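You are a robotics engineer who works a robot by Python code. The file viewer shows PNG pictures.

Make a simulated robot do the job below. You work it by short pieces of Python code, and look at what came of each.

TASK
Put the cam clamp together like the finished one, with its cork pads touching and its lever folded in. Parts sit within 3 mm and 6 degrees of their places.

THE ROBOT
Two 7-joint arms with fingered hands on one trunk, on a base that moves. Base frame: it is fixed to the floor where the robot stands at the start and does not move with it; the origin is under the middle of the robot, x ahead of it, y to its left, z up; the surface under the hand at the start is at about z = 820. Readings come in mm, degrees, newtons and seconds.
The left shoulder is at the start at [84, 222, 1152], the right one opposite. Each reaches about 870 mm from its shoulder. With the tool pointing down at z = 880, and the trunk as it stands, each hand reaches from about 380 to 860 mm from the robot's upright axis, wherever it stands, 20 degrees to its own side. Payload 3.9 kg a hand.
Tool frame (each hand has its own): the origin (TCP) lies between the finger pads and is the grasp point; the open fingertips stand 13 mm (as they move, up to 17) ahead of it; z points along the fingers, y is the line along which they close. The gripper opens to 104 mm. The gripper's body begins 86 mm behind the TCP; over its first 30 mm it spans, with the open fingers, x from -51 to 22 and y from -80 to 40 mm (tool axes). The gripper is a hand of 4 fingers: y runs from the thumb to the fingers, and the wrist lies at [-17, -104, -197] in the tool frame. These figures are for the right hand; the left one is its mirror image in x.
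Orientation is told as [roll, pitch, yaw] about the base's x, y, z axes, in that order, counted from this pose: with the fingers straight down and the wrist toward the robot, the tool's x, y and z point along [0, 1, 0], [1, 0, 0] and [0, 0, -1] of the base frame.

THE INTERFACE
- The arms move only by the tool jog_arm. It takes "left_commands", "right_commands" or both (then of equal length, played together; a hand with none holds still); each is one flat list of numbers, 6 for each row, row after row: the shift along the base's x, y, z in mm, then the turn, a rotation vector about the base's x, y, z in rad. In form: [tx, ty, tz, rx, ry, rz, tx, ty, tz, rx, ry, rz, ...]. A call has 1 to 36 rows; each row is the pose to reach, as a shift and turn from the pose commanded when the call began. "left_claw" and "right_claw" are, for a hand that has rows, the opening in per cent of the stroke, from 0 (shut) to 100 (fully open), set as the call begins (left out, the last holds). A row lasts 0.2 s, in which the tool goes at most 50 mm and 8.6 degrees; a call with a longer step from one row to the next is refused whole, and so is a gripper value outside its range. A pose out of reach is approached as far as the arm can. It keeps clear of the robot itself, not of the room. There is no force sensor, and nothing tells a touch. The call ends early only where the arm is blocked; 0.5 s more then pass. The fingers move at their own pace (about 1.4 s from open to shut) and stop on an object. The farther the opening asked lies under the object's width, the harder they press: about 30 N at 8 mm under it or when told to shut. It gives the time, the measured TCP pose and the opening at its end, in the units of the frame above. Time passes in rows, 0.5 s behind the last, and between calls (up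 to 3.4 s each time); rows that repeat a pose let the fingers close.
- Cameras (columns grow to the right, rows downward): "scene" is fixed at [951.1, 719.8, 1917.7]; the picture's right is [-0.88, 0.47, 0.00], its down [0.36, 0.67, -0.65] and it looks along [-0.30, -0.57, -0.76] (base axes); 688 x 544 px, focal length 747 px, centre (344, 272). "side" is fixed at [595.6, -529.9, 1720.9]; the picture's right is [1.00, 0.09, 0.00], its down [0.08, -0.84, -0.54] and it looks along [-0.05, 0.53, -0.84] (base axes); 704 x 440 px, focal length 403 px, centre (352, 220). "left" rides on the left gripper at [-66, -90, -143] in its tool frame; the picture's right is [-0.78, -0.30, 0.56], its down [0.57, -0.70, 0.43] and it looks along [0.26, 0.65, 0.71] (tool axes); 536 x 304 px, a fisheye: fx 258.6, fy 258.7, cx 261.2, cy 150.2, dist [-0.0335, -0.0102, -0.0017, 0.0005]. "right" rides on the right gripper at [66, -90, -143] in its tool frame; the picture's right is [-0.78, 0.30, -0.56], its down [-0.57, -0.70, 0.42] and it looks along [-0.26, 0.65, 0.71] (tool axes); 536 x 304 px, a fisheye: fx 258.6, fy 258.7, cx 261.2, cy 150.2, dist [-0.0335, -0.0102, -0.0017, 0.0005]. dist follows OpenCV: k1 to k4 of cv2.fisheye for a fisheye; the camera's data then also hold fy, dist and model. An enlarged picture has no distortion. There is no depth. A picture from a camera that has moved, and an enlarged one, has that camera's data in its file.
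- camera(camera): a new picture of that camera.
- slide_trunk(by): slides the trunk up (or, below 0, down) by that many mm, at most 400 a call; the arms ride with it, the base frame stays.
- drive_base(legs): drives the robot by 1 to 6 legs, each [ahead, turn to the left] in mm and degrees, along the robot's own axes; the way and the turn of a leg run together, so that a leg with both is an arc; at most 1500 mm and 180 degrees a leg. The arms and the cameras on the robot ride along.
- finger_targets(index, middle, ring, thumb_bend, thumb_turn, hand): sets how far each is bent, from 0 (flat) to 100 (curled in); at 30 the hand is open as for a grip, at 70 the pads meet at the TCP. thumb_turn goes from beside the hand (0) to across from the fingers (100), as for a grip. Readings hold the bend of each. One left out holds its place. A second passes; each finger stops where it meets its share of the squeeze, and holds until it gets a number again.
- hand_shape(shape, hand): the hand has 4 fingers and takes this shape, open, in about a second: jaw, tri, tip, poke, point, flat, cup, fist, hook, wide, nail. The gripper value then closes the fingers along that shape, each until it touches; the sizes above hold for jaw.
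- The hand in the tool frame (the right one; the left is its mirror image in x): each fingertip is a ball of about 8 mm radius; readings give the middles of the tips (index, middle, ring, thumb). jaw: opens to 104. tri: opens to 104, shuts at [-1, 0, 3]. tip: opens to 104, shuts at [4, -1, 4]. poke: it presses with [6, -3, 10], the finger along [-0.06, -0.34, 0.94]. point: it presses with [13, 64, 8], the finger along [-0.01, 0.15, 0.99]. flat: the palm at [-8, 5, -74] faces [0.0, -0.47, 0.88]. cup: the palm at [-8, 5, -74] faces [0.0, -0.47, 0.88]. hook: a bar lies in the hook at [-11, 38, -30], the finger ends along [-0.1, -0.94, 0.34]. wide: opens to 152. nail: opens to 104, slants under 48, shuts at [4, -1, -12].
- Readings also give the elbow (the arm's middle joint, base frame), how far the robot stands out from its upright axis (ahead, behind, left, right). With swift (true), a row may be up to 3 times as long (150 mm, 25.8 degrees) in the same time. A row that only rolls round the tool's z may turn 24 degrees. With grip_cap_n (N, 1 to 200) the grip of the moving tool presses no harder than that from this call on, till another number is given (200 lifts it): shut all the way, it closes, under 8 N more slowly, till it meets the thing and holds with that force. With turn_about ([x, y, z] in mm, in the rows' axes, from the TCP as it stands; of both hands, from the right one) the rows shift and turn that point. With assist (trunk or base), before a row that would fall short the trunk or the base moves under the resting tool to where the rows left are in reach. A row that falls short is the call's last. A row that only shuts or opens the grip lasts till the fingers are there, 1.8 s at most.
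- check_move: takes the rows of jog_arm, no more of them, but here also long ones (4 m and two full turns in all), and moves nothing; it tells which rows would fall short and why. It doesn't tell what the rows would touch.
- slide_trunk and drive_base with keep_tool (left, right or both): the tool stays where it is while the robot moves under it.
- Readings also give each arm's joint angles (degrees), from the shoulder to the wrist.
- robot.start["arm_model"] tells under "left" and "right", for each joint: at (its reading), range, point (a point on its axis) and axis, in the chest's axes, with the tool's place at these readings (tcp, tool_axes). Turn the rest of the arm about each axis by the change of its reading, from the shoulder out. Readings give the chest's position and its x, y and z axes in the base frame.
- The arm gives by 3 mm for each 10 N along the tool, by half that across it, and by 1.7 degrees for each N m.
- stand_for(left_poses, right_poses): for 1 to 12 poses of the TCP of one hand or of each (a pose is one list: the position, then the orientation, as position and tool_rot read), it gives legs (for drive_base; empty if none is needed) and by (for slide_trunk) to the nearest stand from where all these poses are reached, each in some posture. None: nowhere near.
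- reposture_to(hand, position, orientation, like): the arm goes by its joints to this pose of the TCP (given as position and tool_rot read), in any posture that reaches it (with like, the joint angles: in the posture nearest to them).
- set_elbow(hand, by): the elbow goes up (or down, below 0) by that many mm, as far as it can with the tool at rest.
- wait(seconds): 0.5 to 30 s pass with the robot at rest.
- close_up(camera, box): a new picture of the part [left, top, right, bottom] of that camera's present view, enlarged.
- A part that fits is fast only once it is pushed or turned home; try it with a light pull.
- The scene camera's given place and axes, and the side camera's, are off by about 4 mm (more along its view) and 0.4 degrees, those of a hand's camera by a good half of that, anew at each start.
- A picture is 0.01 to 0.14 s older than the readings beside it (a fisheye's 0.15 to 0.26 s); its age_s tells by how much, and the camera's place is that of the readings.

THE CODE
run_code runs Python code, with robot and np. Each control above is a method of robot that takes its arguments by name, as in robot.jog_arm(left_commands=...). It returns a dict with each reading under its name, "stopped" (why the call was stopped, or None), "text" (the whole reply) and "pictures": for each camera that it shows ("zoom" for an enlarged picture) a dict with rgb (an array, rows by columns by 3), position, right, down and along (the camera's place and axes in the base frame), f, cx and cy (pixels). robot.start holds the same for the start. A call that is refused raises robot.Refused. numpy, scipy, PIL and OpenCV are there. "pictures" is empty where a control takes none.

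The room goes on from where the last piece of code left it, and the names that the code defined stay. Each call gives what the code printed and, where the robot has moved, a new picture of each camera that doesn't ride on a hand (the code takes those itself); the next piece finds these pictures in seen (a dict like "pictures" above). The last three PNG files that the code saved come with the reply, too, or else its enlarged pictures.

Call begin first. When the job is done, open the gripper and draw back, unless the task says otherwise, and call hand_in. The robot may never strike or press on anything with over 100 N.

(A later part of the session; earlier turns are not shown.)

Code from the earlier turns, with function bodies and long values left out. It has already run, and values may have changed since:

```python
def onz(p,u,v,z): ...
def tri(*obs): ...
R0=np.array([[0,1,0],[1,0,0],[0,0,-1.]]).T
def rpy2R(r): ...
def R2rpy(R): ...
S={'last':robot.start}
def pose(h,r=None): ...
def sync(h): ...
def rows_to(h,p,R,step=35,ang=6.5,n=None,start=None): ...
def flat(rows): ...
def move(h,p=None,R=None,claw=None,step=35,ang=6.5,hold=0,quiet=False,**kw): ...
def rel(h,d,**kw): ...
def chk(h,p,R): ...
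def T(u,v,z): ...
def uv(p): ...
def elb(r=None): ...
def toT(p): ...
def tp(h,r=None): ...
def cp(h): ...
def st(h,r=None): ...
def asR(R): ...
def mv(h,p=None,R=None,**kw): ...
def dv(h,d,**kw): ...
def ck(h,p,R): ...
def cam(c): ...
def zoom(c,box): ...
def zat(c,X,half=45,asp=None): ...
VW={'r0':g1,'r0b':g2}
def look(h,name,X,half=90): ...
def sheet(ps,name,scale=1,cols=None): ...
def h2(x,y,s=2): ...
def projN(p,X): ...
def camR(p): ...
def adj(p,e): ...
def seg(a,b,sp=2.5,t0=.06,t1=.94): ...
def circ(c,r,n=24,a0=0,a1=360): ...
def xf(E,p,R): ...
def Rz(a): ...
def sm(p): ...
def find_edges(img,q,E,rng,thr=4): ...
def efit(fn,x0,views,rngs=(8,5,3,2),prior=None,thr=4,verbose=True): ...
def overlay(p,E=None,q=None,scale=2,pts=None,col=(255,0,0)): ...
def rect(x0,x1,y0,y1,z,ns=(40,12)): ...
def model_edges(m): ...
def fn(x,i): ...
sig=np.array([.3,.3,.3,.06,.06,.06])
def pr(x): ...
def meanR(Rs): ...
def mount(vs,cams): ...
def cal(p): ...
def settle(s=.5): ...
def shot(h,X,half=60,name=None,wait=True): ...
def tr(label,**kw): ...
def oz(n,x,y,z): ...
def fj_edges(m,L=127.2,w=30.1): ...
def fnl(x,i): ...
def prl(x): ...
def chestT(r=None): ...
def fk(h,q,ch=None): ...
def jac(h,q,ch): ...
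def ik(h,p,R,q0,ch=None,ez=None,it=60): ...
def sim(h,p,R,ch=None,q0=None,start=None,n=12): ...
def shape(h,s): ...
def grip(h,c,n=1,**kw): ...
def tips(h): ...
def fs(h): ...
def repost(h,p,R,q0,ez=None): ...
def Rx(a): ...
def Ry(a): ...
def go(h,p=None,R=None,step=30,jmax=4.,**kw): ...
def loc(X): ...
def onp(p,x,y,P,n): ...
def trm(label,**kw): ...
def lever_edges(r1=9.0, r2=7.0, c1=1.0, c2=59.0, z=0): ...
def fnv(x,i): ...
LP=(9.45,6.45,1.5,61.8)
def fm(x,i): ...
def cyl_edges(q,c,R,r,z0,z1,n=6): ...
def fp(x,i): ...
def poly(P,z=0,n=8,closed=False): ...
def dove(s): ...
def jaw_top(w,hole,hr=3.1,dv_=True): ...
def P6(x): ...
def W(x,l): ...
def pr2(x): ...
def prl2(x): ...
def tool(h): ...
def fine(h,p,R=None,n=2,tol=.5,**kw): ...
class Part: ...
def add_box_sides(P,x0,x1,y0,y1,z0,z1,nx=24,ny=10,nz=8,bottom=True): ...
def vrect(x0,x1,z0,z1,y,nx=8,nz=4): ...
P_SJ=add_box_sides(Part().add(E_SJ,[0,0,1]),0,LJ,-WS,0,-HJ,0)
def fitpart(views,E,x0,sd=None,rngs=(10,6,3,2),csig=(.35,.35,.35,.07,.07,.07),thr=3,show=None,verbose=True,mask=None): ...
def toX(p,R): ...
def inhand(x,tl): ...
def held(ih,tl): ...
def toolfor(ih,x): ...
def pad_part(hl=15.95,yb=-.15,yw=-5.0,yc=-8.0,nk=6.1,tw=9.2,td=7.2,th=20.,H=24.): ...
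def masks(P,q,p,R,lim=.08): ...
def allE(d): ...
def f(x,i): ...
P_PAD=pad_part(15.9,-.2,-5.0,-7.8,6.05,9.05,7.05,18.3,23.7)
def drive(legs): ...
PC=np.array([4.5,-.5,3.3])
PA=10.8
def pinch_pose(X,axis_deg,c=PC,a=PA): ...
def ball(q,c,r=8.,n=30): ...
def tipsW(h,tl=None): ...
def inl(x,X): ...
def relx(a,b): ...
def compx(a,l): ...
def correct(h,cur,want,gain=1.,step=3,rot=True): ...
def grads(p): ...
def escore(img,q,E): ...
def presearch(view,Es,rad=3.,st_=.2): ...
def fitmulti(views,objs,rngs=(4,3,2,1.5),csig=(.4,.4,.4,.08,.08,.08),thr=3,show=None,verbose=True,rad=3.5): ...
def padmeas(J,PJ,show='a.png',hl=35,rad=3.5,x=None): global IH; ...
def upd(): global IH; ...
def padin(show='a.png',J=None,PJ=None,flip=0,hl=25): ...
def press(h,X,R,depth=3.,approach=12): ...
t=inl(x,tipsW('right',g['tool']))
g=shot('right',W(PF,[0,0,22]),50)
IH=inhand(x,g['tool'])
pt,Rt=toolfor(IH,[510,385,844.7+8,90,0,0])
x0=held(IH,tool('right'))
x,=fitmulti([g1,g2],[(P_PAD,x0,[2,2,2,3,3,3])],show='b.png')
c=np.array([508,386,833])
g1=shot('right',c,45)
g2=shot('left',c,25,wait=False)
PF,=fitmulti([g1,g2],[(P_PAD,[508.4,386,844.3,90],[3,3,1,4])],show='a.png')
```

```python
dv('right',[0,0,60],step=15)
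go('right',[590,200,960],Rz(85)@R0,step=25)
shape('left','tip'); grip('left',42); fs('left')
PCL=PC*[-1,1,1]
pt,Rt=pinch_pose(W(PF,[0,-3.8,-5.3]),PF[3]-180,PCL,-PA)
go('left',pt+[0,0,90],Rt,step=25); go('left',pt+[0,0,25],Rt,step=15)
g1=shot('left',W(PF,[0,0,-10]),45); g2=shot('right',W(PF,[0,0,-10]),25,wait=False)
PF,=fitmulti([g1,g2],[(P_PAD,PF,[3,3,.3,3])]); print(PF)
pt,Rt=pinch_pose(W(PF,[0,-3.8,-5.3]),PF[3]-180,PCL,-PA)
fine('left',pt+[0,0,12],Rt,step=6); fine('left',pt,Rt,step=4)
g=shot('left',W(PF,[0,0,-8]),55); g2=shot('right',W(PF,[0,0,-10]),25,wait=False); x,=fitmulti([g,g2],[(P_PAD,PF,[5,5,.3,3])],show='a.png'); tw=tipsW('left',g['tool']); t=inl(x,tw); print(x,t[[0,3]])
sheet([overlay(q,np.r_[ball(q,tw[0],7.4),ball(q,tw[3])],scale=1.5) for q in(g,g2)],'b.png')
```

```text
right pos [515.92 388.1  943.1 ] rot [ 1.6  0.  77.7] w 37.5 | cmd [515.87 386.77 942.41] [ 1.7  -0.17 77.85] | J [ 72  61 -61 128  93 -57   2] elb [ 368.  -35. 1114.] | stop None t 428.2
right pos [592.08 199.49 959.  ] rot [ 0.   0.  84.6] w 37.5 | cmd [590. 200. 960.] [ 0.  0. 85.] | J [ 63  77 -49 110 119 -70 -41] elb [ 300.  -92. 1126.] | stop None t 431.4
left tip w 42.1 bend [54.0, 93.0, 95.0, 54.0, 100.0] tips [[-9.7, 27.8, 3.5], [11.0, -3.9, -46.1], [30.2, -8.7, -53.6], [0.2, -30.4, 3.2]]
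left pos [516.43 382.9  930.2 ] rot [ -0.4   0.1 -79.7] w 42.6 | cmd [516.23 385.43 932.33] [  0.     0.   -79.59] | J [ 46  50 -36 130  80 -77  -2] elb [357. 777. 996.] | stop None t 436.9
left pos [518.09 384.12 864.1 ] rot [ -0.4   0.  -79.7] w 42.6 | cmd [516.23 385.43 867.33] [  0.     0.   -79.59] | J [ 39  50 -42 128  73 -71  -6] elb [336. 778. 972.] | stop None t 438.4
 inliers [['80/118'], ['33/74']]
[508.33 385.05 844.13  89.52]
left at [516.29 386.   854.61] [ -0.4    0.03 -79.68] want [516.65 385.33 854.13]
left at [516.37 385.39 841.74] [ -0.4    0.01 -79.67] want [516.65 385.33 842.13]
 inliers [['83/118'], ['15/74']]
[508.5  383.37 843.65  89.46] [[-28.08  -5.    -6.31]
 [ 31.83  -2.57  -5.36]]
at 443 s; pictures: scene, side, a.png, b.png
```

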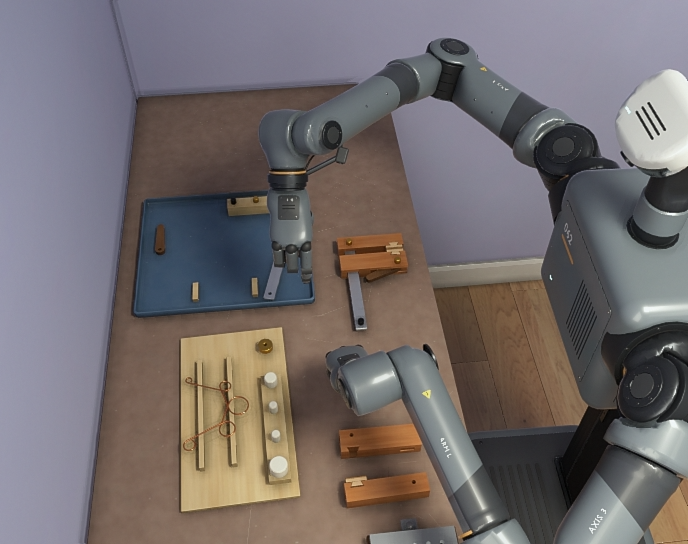

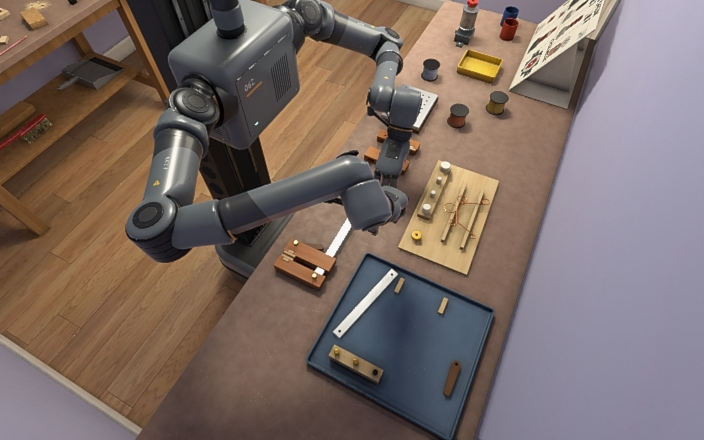

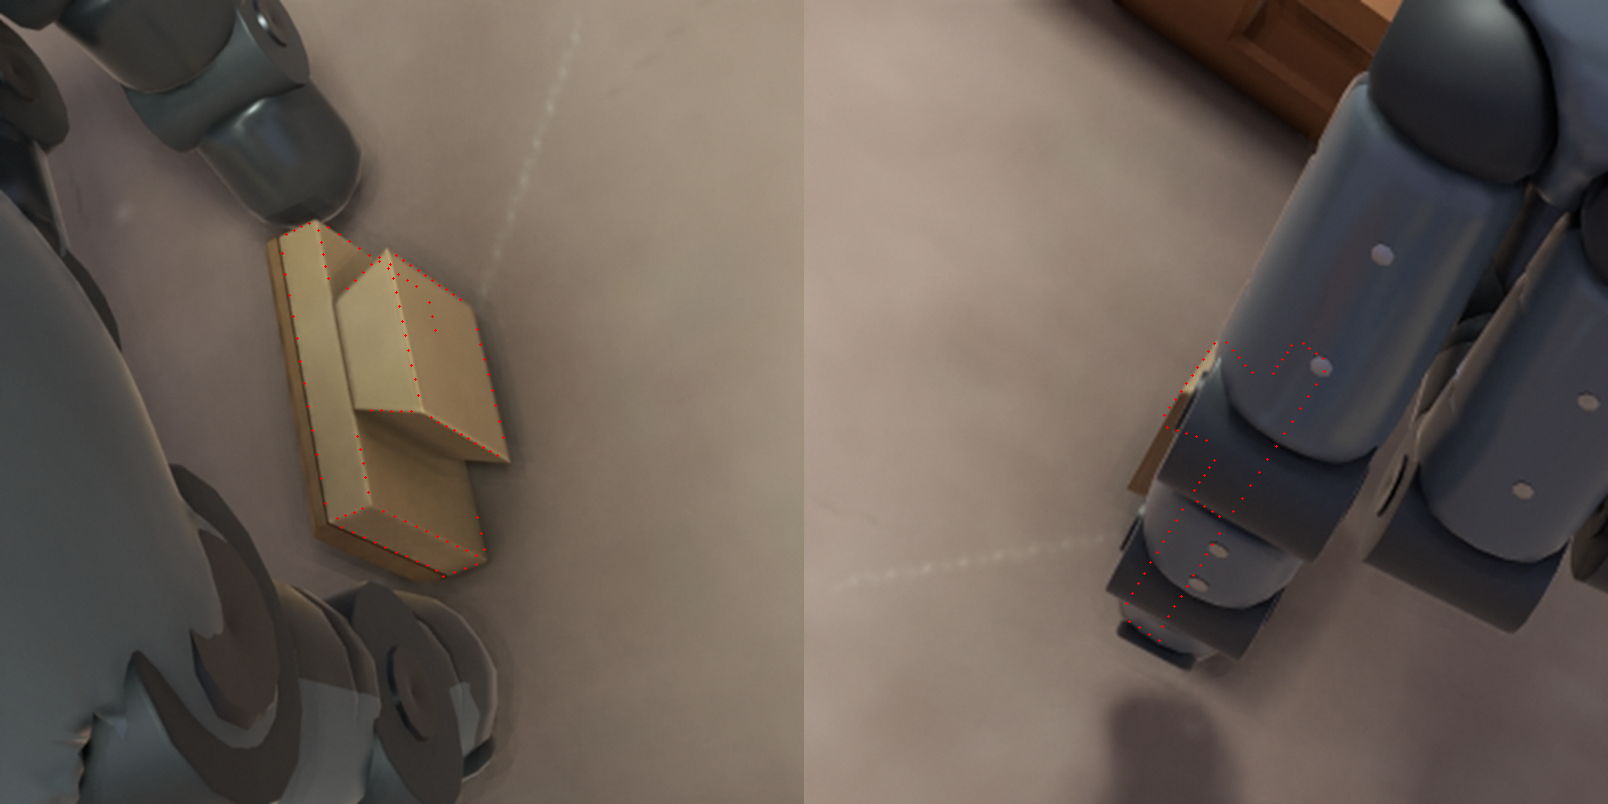

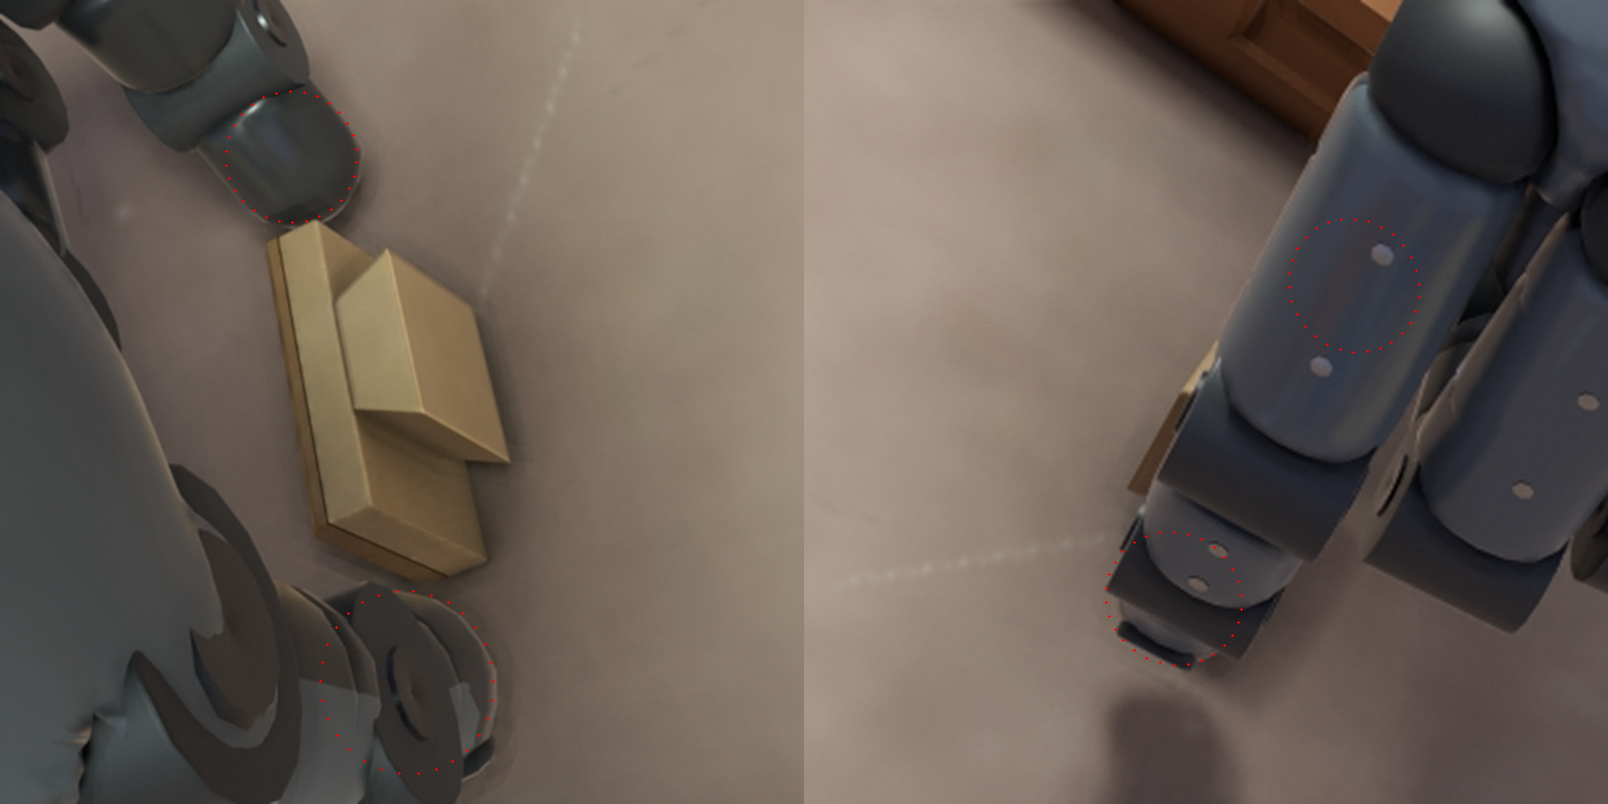

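```python
dv('left',[0,-1.2,0.3],quiet=True)
grip('left',0,n=1,grip_cap_n=5); settle(.7); fs('left')
dv('left',[0,0,30],step=5)
g=shot('left',W(x,[0,0,22]),50); x,=fitmulti([g],[(P_PAD,np.r_[x,0,0]+[0,0,30,0,0,0],[3,3,.7,4,4,4])],rngs=(8,5,3,2)); print(x)
IH=inhand(x,g['tool'])
dv('left',[0,0,50],step=15)
SJ=np.array([424.6,491.6,844.5,-.06])
pt,Rt=toolfor(IH,compx(SJ,[108,0,90,180,0,0])); go('left',pt,Rt,step=20)
go('right',[600,320,960],Rz(92)@R0,step=20)
pt,Rt=toolfor(IH,compx(SJ,[108,2,33,180,0,0])); fine('left',pt,Rt,step=10)
def padmeas(J,PJ,h='left',o='right',show='a.png',hl=35,rad=3.5):
    global IH
    settle(); x0=held(IH,tool(h))
    c=W(x0,[0,3,-15]); g1=shot(h,c,65,wait=False); g2=shot(o,c,hl,wait=False); S['g']=(g1,g2)
    J,x=fitmulti([g1,g2],[(PJ,J,[2,2,.5,1]),(P_PAD,x0,[2,2,2,3,3,3])],show=show,rad=rad)
    r=relx(compx(J,[108,0,0,180,0,0]),x); print('jaw',J,'pad rel slot',r,'vs in-hand',x-x0); IH=inhand(x,g1['tool'])
    return J,x,r
SJ,PD_,r=padmeas(SJ,P_SJ); fs('left'); print(inl(PD_,tipsW('left'))[[0,3]])
```

```text
left tip w 25.5 bend [60.0, 99.0, 100.0, 59.0, 100.0] tips [[-8.8, 19.1, 5.0], [11.4, -3.2, -54.5], [29.8, -5.7, -62.0], [1.2, -23.2, 3.4]]
left pos [517.54 383.89 872.1 ] rot [ -0.3   0.  -79.6] w 25.5 | cmd [516.72 385.67 873.11] [  0.     0.   -79.68] | J [ 40  50 -41 129  74 -72  -6] elb [338. 780. 975.] | stop None t 446.5
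 inliers [['78/118']]
[507.99 384.09 874.37  88.3   -1.48  -1.29]
left pos [518.55 386.69 923.5 ] rot [ -0.4   0.  -79.7] w 25.5 | cmd [516.72 385.67 923.11] [  0.     0.   -79.68] | J [ 45  50 -36 130  80 -76  -3] elb [353. 778. 993.] | stop None t 448.2
left pos [532.95 499.16 931.6 ] rot [-2.5 -0.7 11.8] w 25.5 | cmd [533.09 499.87 931.99] [-2.13 -0.93 11.99] | J [  30   42  -34  143   23 -115   73] elb [308. 759. 921.] | stop None t 453.7
right pos [602.07 319.56 959.2 ] rot [ 0.1  0.2 91.9] w 37.5 | cmd [600. 320. 960.] [ 0.  0. 92.] | J [ 72  58 -54 105 112 -70 -34] elb [ 374.  -32. 1109.] | stop None t 455.6
left at [534.97 501.88 874.4 ] [-2.33 -0.81 11.9 ] want [533.09 501.87 874.99]
 inliers [['75/97', '83/118'], ['78/88', '84/104']]
jaw [425.94 491.79 844.16  -0.06] pad rel slot [-1.17 -2.56 32.91 -0.29  1.72 -0.31] vs in-hand [ 0.64  0.83 -0.02 -0.19  1.48 -0.24]
left tip w 25.5 bend [60.0, 99.0, 100.0, 59.0, 100.0] tips [[-8.8, 19.1, 5.0], [11.4, -3.2, -54.5], [29.8, -5.7, -62.0], [1.2, -23.2, 3.4]]
[[-20.49  -3.02  -6.69]
 [ 22.99  -3.87  -6.31]]
at 459 s; pictures: scene, side, a.png
```

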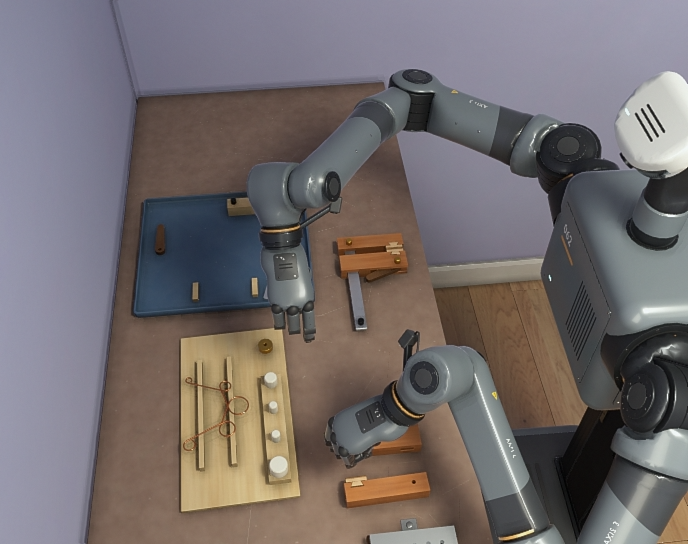

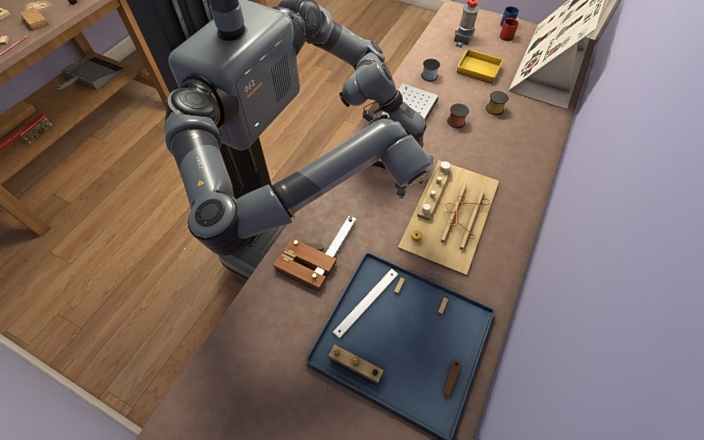

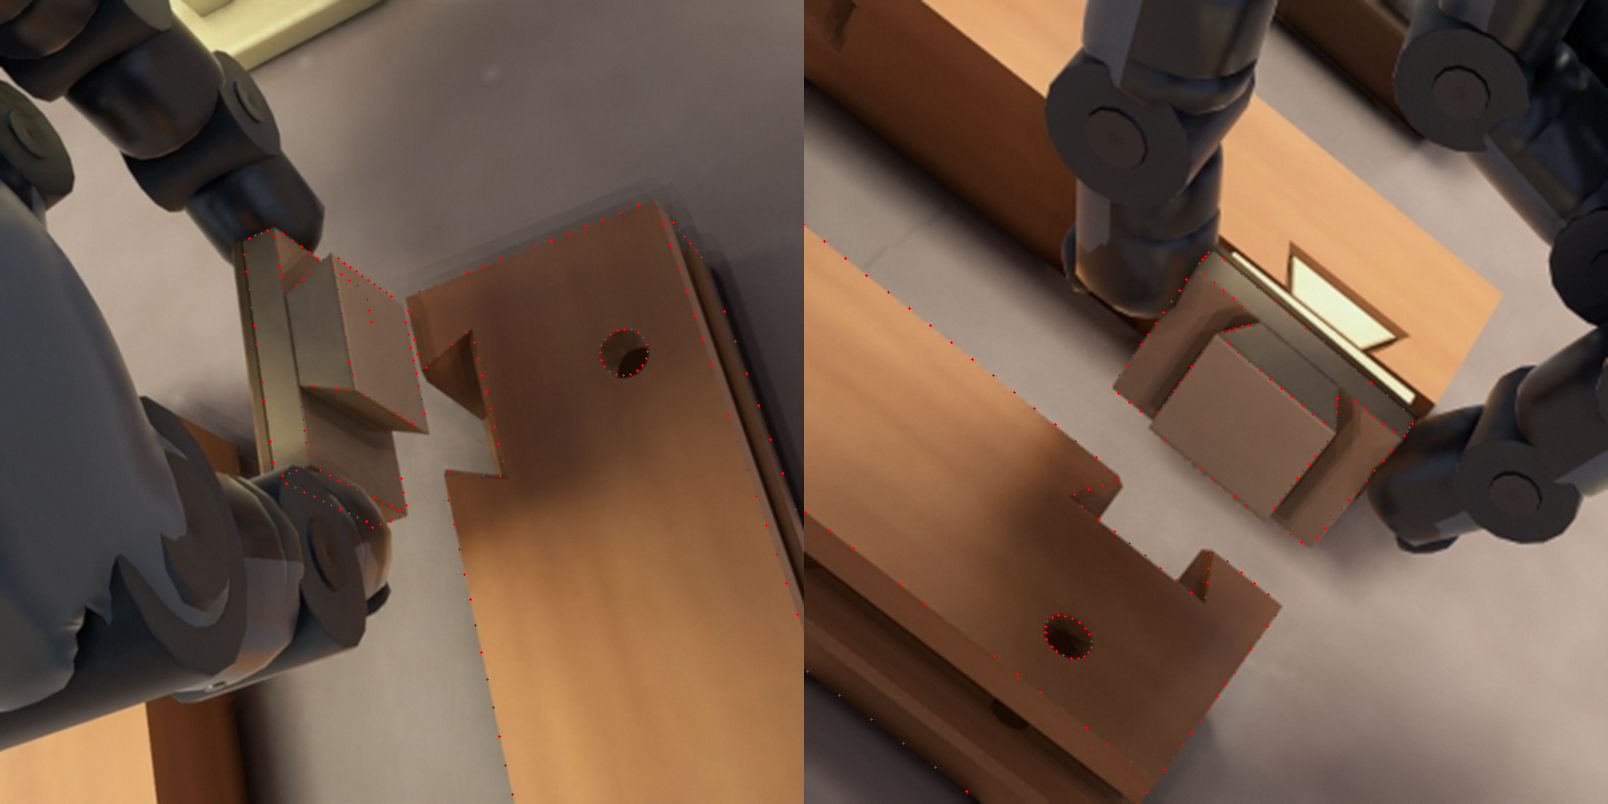

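```python
st('left')
dv('left',[0,0,20],step=8)
r=robot.slide_trunk(by=80,keep_tool='both'); S['last']=r; sync('left'); sync('right'); st('left'); st('right'); print(chestT()[0])
slot=lambda l:compx(compx(SJ,[108,0,0,180,0,0]),l)
pt,Rt=toolfor(IH,slot([0,-2.2,32,0,0,0])); fine('left',pt,Rt,step=8)
SJ,PD_,r=padmeas(SJ,P_SJ)
assert np.abs(r[3:]).max()<3
correct('left',PD_,slot([0,-2,26.5,0,0,0])); SJ,PD_,r=padmeas(SJ,P_SJ)
assert np.abs(r[3:]).max()<1.5 and abs(r[1]+2)<1.3
correct('left',PD_,slot([0,-1.5,21,0,0,0])); SJ,PD_,r=padmeas(SJ,P_SJ)
```

```text
left pos [534.7  502.26 874.  ] rot [-2.3 -0.8 11.9] w 25.5 | cmd [533.45 503.24 875.3 ] [-2.13 -0.93 11.99] | J [  22   44  -39  141   16 -105   73] elb [272. 773. 909.] | stop None t 458.9
left pos [533.49 502.84 895.1 ] rot [-2.3 -0.9 11.8] w 25.5 | cmd [533.45 503.24 895.3 ] [-2.13 -0.93 11.99] | J [  24   43  -37  142   18 -109   72] elb [284. 771. 910.] | stop None t 459.9
left pos [533.69 503.14 894.  ] rot [-2.3 -0.8 11.8] w 25.4 | cmd [533.69 503.14 894.  ] [-2.3 -0.8 11.8] | J [ 17  46 -45 137   9 -96  75] elb [247. 787. 980.] | stop None t 461.7
right pos [599.72 321.08 958.1 ] rot [ 0.1  0.1 91.9] w 37.5 | cmd [599.72 321.08 958.1 ] [ 0.1  0.1 91.9] | J [ 67  57 -60 105 106 -63 -38] elb [ 370.  -29. 1162.] | stop None t 461.7
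[  65.74  378.12 1176.  ]
left at [533.59 500.92 873.8 ] [-0.89 -1.23 12.31] want [533.78 501.5  873.87]
 inliers [['72/96', '82/118'], ['78/91', '86/104']]
jaw [425.14 491.99 843.93  -0.15] pad rel slot [-0.87 -1.34 32.46  0.3   0.1  -0.31] vs in-hand [ 0.22 -0.25  0.17  0.05 -0.12 -0.09]
 inliers [['77/98', '81/118'], ['86/97', '91/104']]
jaw [425.12 491.92 843.8   -0.12] pad rel slot [ 0.62 -1.81 25.86 -0.21 -0.32  0.29] vs in-hand [-0.22  0.33 -0.25 -0.03  0.12  0.1 ]
 inliers [['72/97', '80/118'], ['79/101', '91/104']]
jaw [425.35 492.32 843.87  -0.09] pad rel slot [-2.13 -1.94 21.81  0.22  0.4   0.36] vs in-hand [-0.25 -0.42  0.18 -0.09  0.16  0.11]
at 467 s; pictures: scene, side, a.png
```

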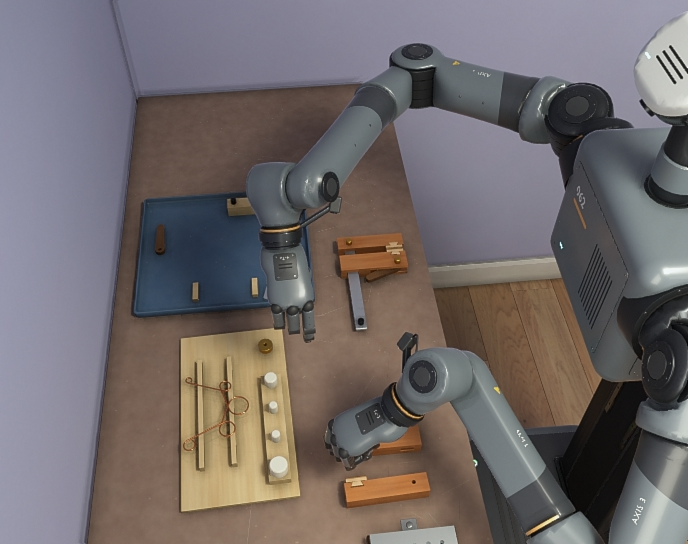

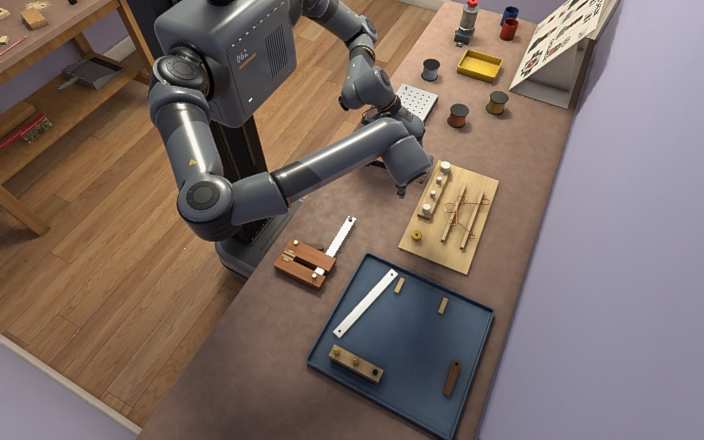

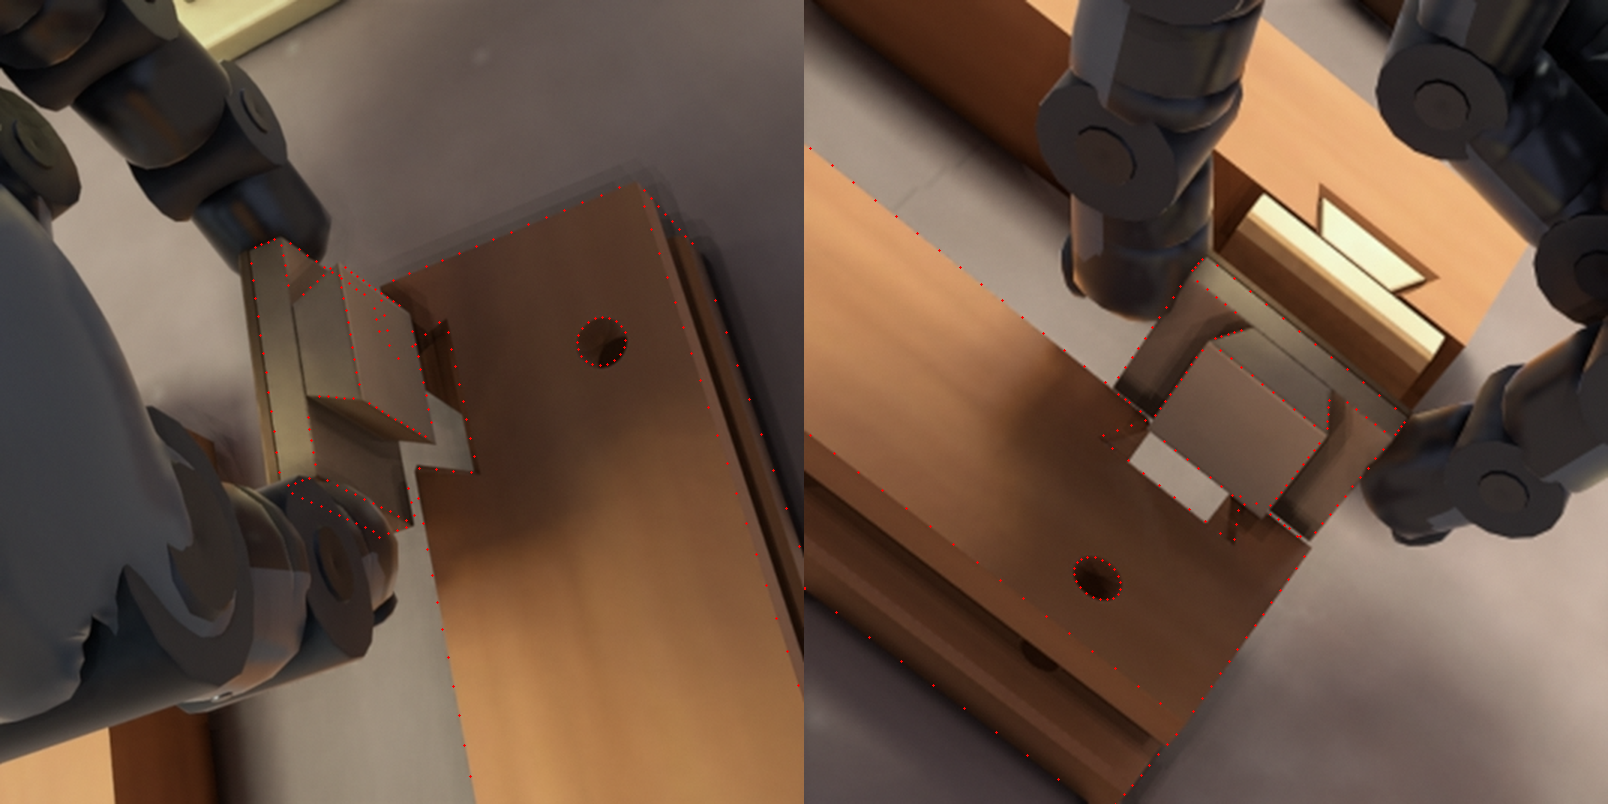

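```python
for i in range(5):
    want=np.array([0,-.3,20.2]); e=want-r[:3]
    if abs(e[0])<.45 and abs(e[1])<.45: break
    correct('left',PD_,slot([*want,0,0,0]),rot=False,gain=.75); SJ,PD_,r=padmeas(SJ,P_SJ)
if abs(r[0])<.6 and abs(r[1]+.3)<.6:
    dv('left',[0,0,16.6-r[2]],step=1.2,quiet=True); SJ,PD_,r=padmeas(SJ,P_SJ); st('left')
```

```text
inliers [['79/103', '80/118'], ['87/104', '91/104']]
jaw [425.08 492.06 844.11  -0.11] pad rel slot [-0.18 -1.06 19.63  0.18  0.52  0.45] vs in-hand [ 0.25 -0.27 -0.08 -0.04  0.13  0.06]
 inliers [['77/105', '84/118'], ['84/105', '88/104']]
jaw [425.63 491.83 843.86  -0.06] pad rel slot [-0.25 -0.08 19.48  0.19  0.46  0.38] vs in-hand [-0.44  0.3   0.45  0.05 -0.09 -0.05]
 inliers [['76/106', '77/118'], ['83/107', '90/104']]
jaw [424.62 492.63 844.23  -0.11] pad rel slot [ 0.48 -0.14 17.74  0.17  0.5   0.41] vs in-hand [ 0.71 -0.28 -0.87 -0.03  0.05  0.07]
left pos [531.86 500.77 859.9 ] rot [-1.  -1.7 12.4] w 25.4 | cmd [532.31 499.52 858.21] [-0.95 -1.45 12.07] | J [ 15  45 -49 133   3 -93  77] elb [239. 781. 970.] | stop None t 470.1
at 470 s; pictures: scene, side, a.png
```

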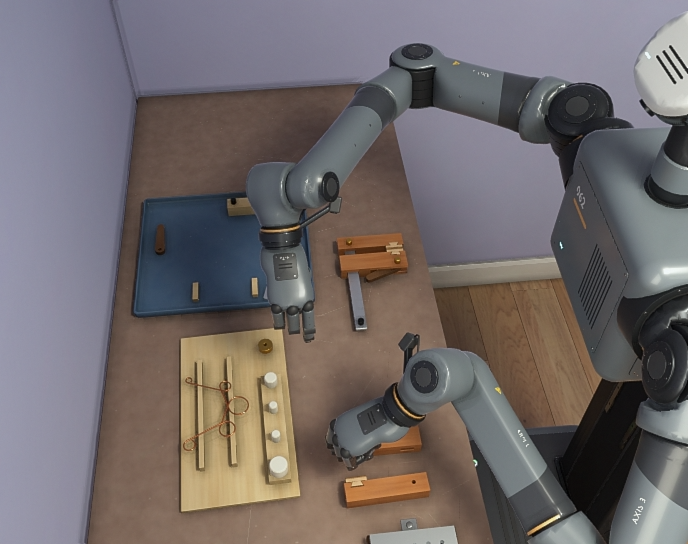

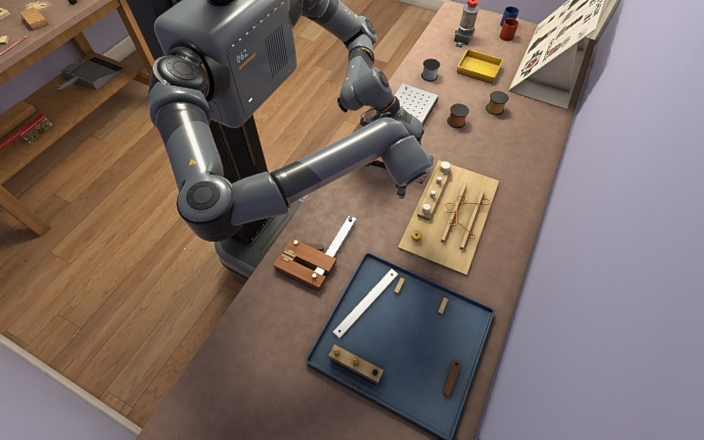

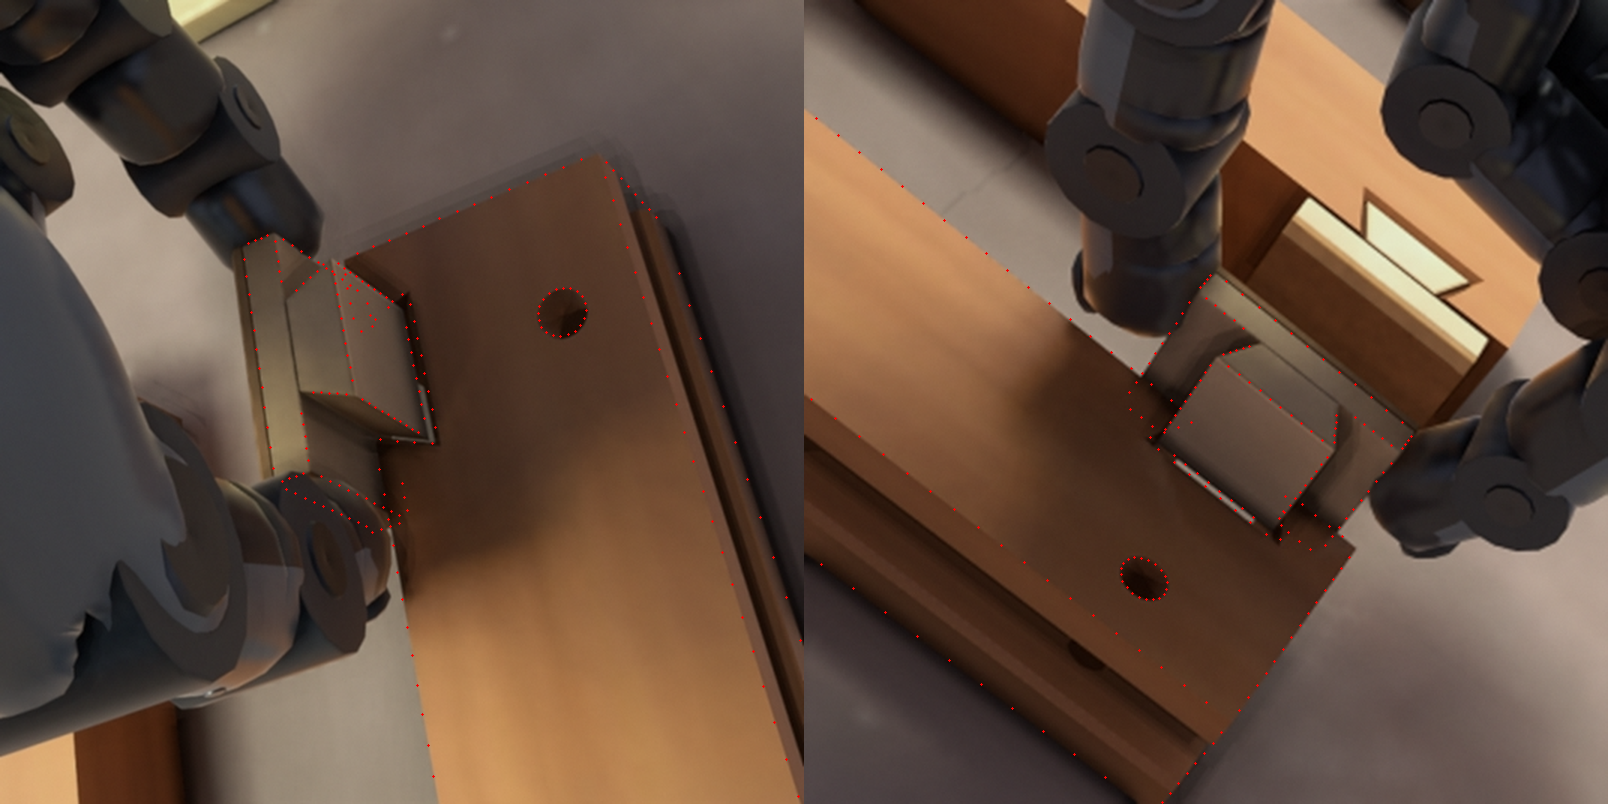

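```python
dv('left',[0.2,0,-1.8],step=1,quiet=True); SJ,PD_,r=padmeas(SJ,P_SJ); st('left')
assert r[2]<17.4 and abs(r[0])<.8 and abs(r[1])<.8
grip('left',37,n=2)
dv('left',[0,0,30],step=6)
def padin(J,PJ,h,o,flip=0,show='a.png',hl=25):
    c=W(J,[108,0,0]); g1=shot(h,c,60); g2=shot(o,c,hl,wait=False)
    Pt=Part(); Pt.L=[(E,n) for E,n in P_PAD.L if np.abs(E[:,2]).max()<.01]
    J2,x=fitmulti([g1,g2],[(PJ,J,[2,2,.5,2]),(Pt,compx(J,[108,0,0,flip,0,0])[:4],[1,1,2,1])],show=show); print(J2,relx(J2,x)); return J2
SJ=padin(SJ,P_SJ,'left','right',180)
```

```text
inliers [['76/106', '67/118'], ['93/108', '78/104']]
jaw [425.2  491.91 844.07  -0.5 ] pad rel slot [ 0.47 -0.25 15.2   0.44  0.61  0.37] vs in-hand [-0.41  0.14  0.58 -0.13  0.15 -0.05]
left pos [533.35 499.76 856.2 ] rot [-1.  -1.7 12.4] w 25.4 | cmd [532.51 499.52 856.41] [-0.95 -1.45 12.07] | J [ 15  45 -50 133   2 -92  77] elb [241. 780. 969.] | stop None t 471.3
left pos [532.33 499.88 887.1 ] rot [-1.  -1.7 12.4] w 36.3 | cmd [532.51 499.52 886.41] [-0.95 -1.45 12.07] | J [ 17  46 -47 136   6 -96  76] elb [247. 781. 979.] | stop None t 474.2
 inliers [['81/103', '50/50'], ['83/96', '50/50']]
[425.27 490.91 843.5   -1.09] [ 107.78    0.48    0.   -179.92    0.      0.  ]
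at 475 s; pictures: scene, side, a.png
```

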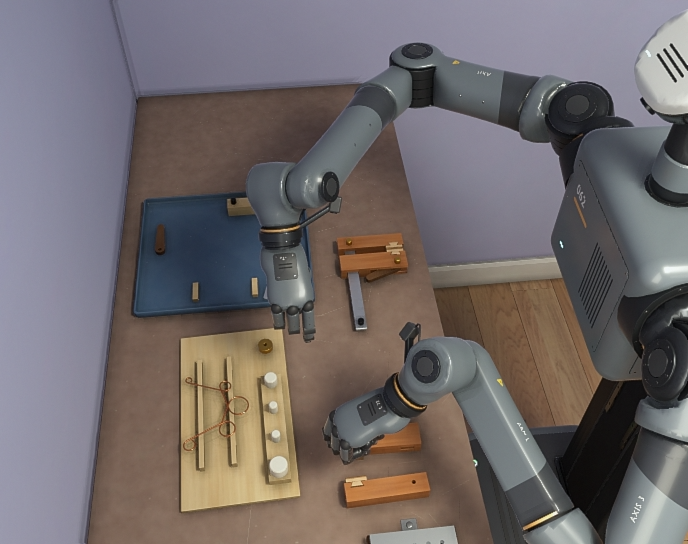

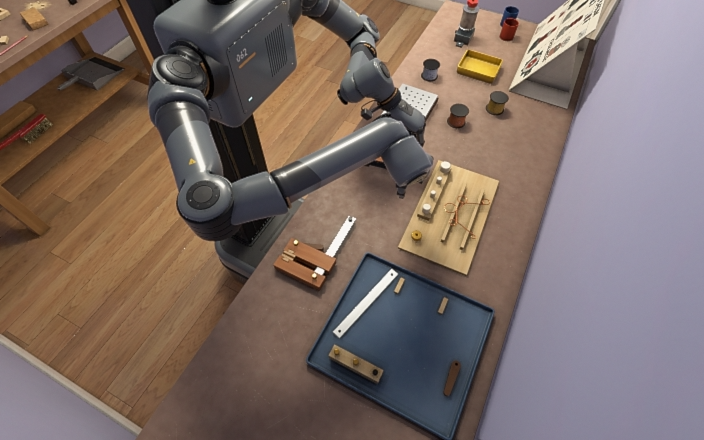

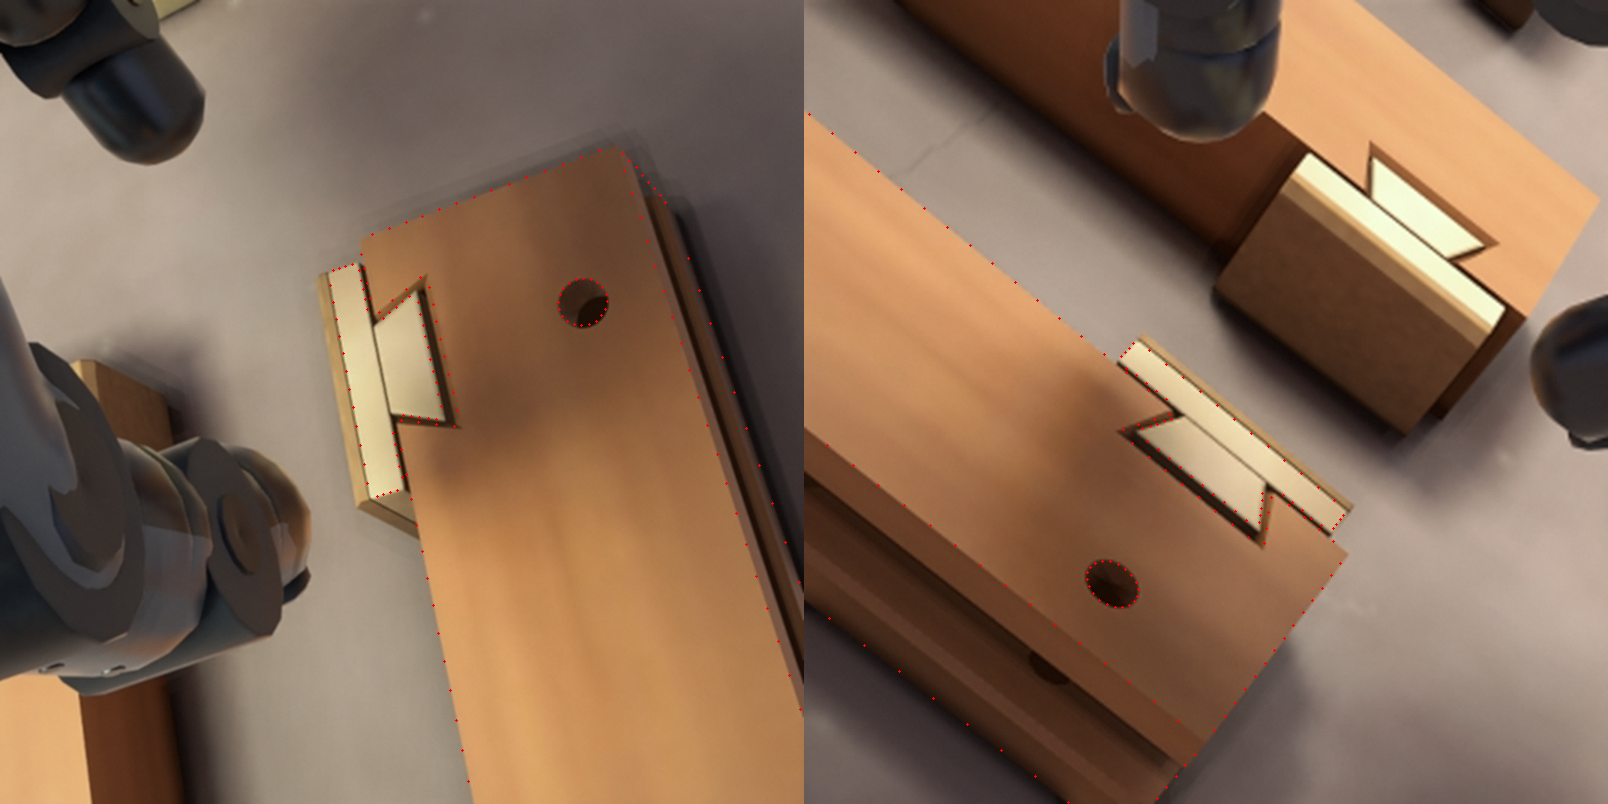

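```python
dv('left',[0,0,70],step=15)
go('left',[580,680,1040],[0,0,-80],step=25)
go('right',[640,200,1040],Rz(30)@R0,step=25)
r=robot.slide_trunk(by=-80); S['last']=r
drive([[30,0]]); st('left'); st('right')
shape('right','tri'); grip('right',28)
def lever_part(t):
    P=Part(); E=lever_edges(*LP); P.add(np.r_[E,circ([0,0,0],3.22,16)],[0,0,1])
    for e in lever_edges(*LP,z=-t):
        n=np.array([e[4],-e[3],0.]); c=np.array([np.clip(e[0],LP[2],LP[3]),0,e[2]])
        if n@(e[:3]-c)<0: n=-n
        P.add(e[None],n)
    return P
LV_=np.array([858.96,22.87,835.1,-88.36])
go('right',[800,0,930],Rz(0)@R0,step=25)
g1=shot('right',W(LV_,[30,0,-4]),50)
go('right',[855,-15,875],Rz(1.6)@R0,step=15)
g2=shot('right',W(LV_,[30,0,-4]),70)
vv=[g1,g2,VW['t5'],VW['t6'],VW['t2']]
P0=lever_part(8.5); Es=[P0.vis(g,*P6(LV_),lim=.15) for g in vv]
def f(x,i):
    E=Es[i].copy(); E[E[:,2]<-1,2]=-x[4]
    return adj(vv[i],x[5+6*i:11+6*i]),xf(E,*P6(x[:4]))
x=efit(f,np.r_[LV_,8.5,np.zeros(30)],vv,rngs=(8,5,3,2),prior=lambda x:(x[5:].reshape(-1,6)/sig).ravel()*.7,thr=2); print(x[:5])
sheet([overlay(vv[i],f(x,i)[1],f(x,i)[0],1.5) for i in (0,1)],'a.png'); LV_=x[:4].copy(); LT=x[4]; fs('right')
```

```text
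left pos [531.35 499.37 956.5 ] rot [-1.  -1.7 12.4] w 36.3 | cmd [532.51 499.52 956.41] [-0.95 -1.45 12.07] | J [  24   44  -41  141   14 -108   74] elb [280. 772. 988.] | stop None t 476.0
left pos [ 581.26  679.16 1039.8 ] rot [  0.   -0.2 -79.9] w 36.3 | cmd [ 580.  680. 1040.] [  0.   0. -80.] | J [  25   60    5  107  101 -101  -43] elb [ 273.  841. 1072.] | stop None t 483.3
right pos [ 640.59  197.44 1042.6 ] rot [ 0.2  0.1 30.1] w 37.5 | cmd [ 640.  200. 1040.] [ 0.  0. 30.] | J [ 66  80 -59 121  78 -56  30] elb [ 293.  -96. 1219.] | stop None t 487.4
None base uv [ 95.55 376.84] heading -1.3000000000000007
left pos [610.15 677.5  961.3 ] rot [  0.2  -0.2 -79.7] w 36.3 | cmd [610.15 677.5  961.3 ] [  0.2  -0.2 -79.7] | J [  25   60    5  107  100 -100  -43] elb [297. 836. 994.] | stop None t 490.4
right pos [669.36 196.6  963.5 ] rot [ 0.   0.  30.2] w 37.5 | cmd [669.36 196.6  963.5 ] [ 0.   0.  30.2] | J [ 65  80 -58 121  78 -56  30] elb [ 321.  -97. 1140.] | stop None t 490.4
right pos [800.76   2.44 927.4 ] rot [0.3 0.2 0.1] w 28.3 | cmd [800.   0. 930.] [ 0.  0. -0.] | J [ 64  71 -61  84  72 -55  31] elb [ 349.  -79. 1118.] | stop None t 496.2
right pos [855.81 -12.92 872.7 ] rot [-0.2  0.2  1.7] w 28.3 | cmd [855. -15. 875.] [0.  0.  1.6] | J [ 66  56 -62  60  75 -50  17] elb [ 401.  -31. 1089.] | stop None t 498.9
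 view 0 n 111 / 111 med px 0.10; view 1 n 95 / 111 med px 0.10; view 2 n 111 / 111 med px 0.07; view 3 n 112 / 112 med px 0.06; view 4 n 72 / 113 med px 0.10;
[860.06  22.68 834.47 -88.45   8.77]
right tri w 28.3 bend [59.0, 59.0, 95.0, 59.0, 100.0] tips [[9.7, 21.8, 3.3], [-11.6, 22.3, 3.5], [-29.1, -6.7, -53.4], [-0.4, -22.0, 2.7]]
at 499 s; pictures: scene, side, a.png
```

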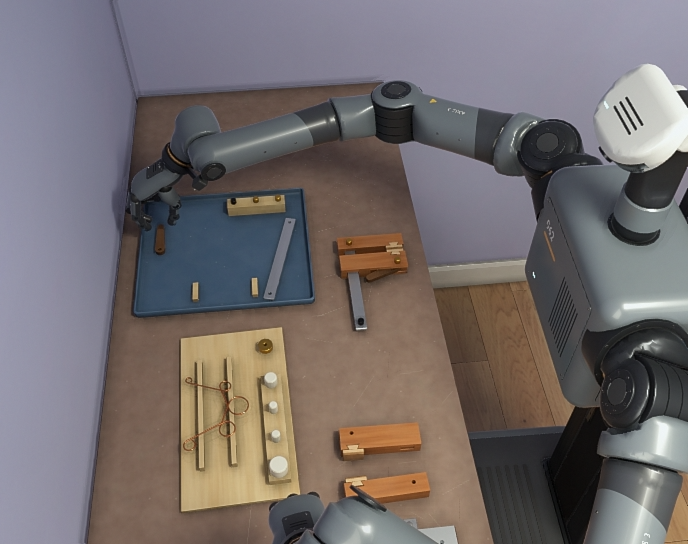

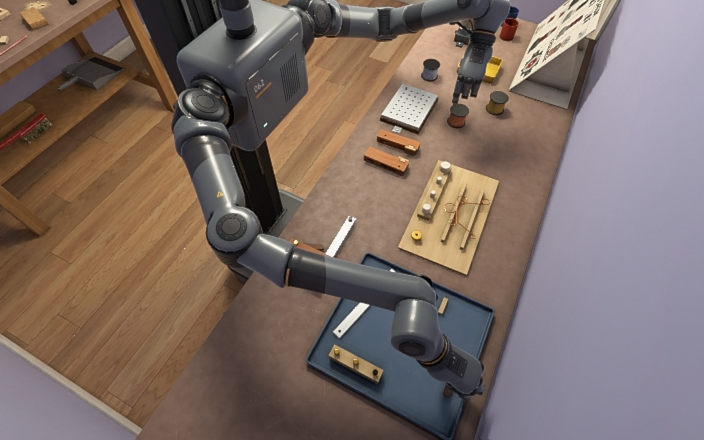

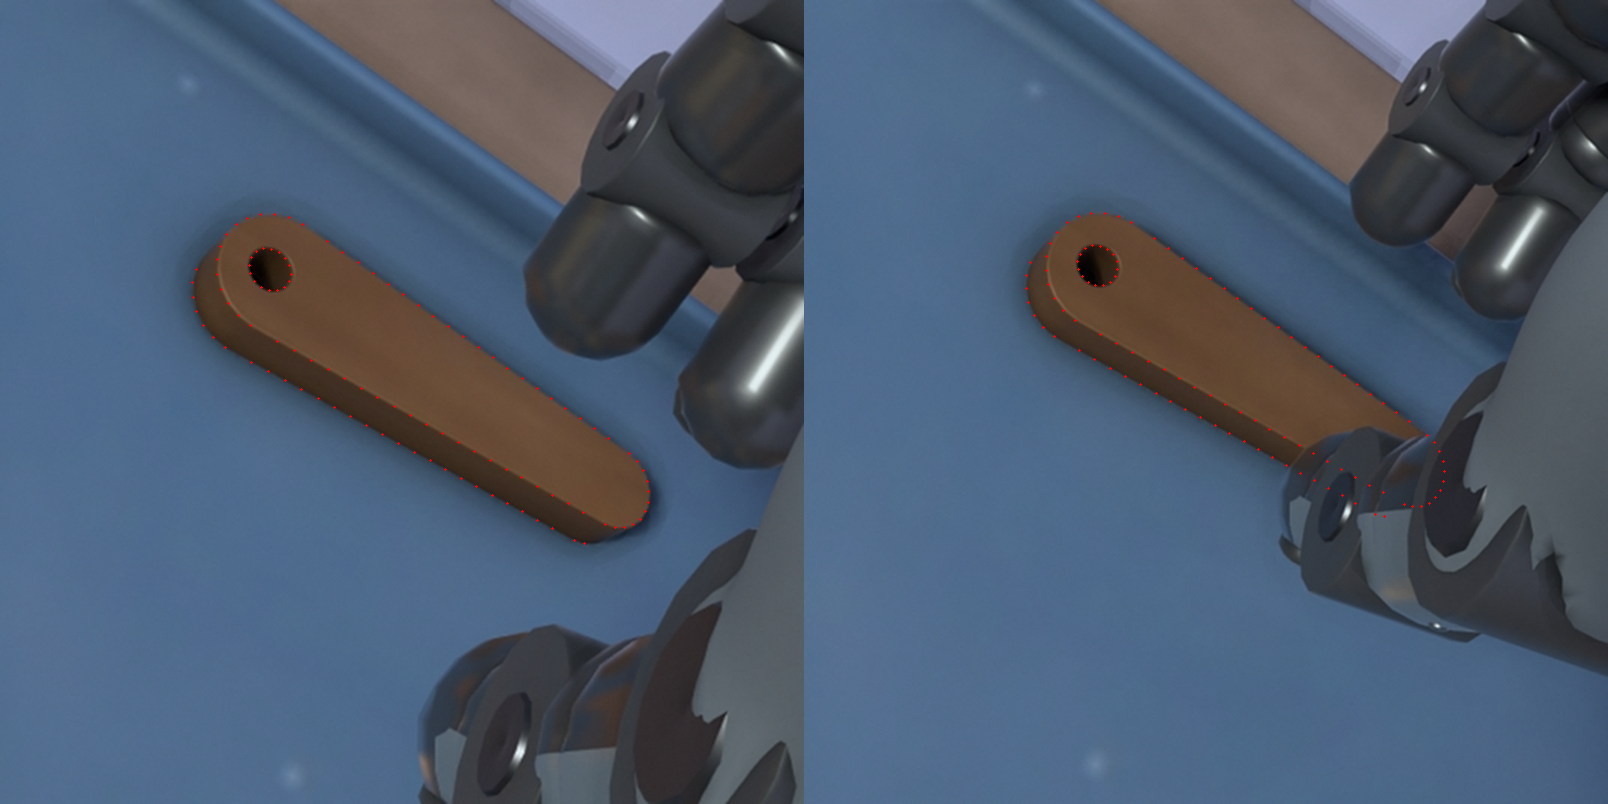

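```python
for c in[(255,100),(300,100),(345,100)]: print(c,onz(g1,c[0]/1.5,c[1]/1.5,826),onz(g1,c[0]/1.5,c[1]/1.5,838))
print(tri((g1,345/1.5,100/1.5),(VW['t6'],*h2(600,72))))
for c in[(600,72),(600,100),(600,135)]: print(c,oz('t6',*c,826),oz('t6',*c,838))
P_LEV=lever_part(8.8)
```

```text
(255, 100) [889.52  35.61 826.  ] [880.85  37.14 838.  ]
(300, 100) [894.41  29.65 826.  ] [885.5   31.46 838.  ]
(345, 100) [899.44  23.5  826.  ] [890.29  25.61 838.  ]
(array([912.46,  18.99, 812.12]), [2.66698602814162, 2.666986028141627])
(600, 72) [905.65  20.4  826.  ] [897.8   23.49 838.  ]
(600, 100) [897.14  21.89 826.  ] [889.72  24.91 838.  ]
(600, 135) [886.8   23.69 826.  ] [879.91  26.62 838.  ]
at 499 s; pictures: none, as the robot has not moved
```

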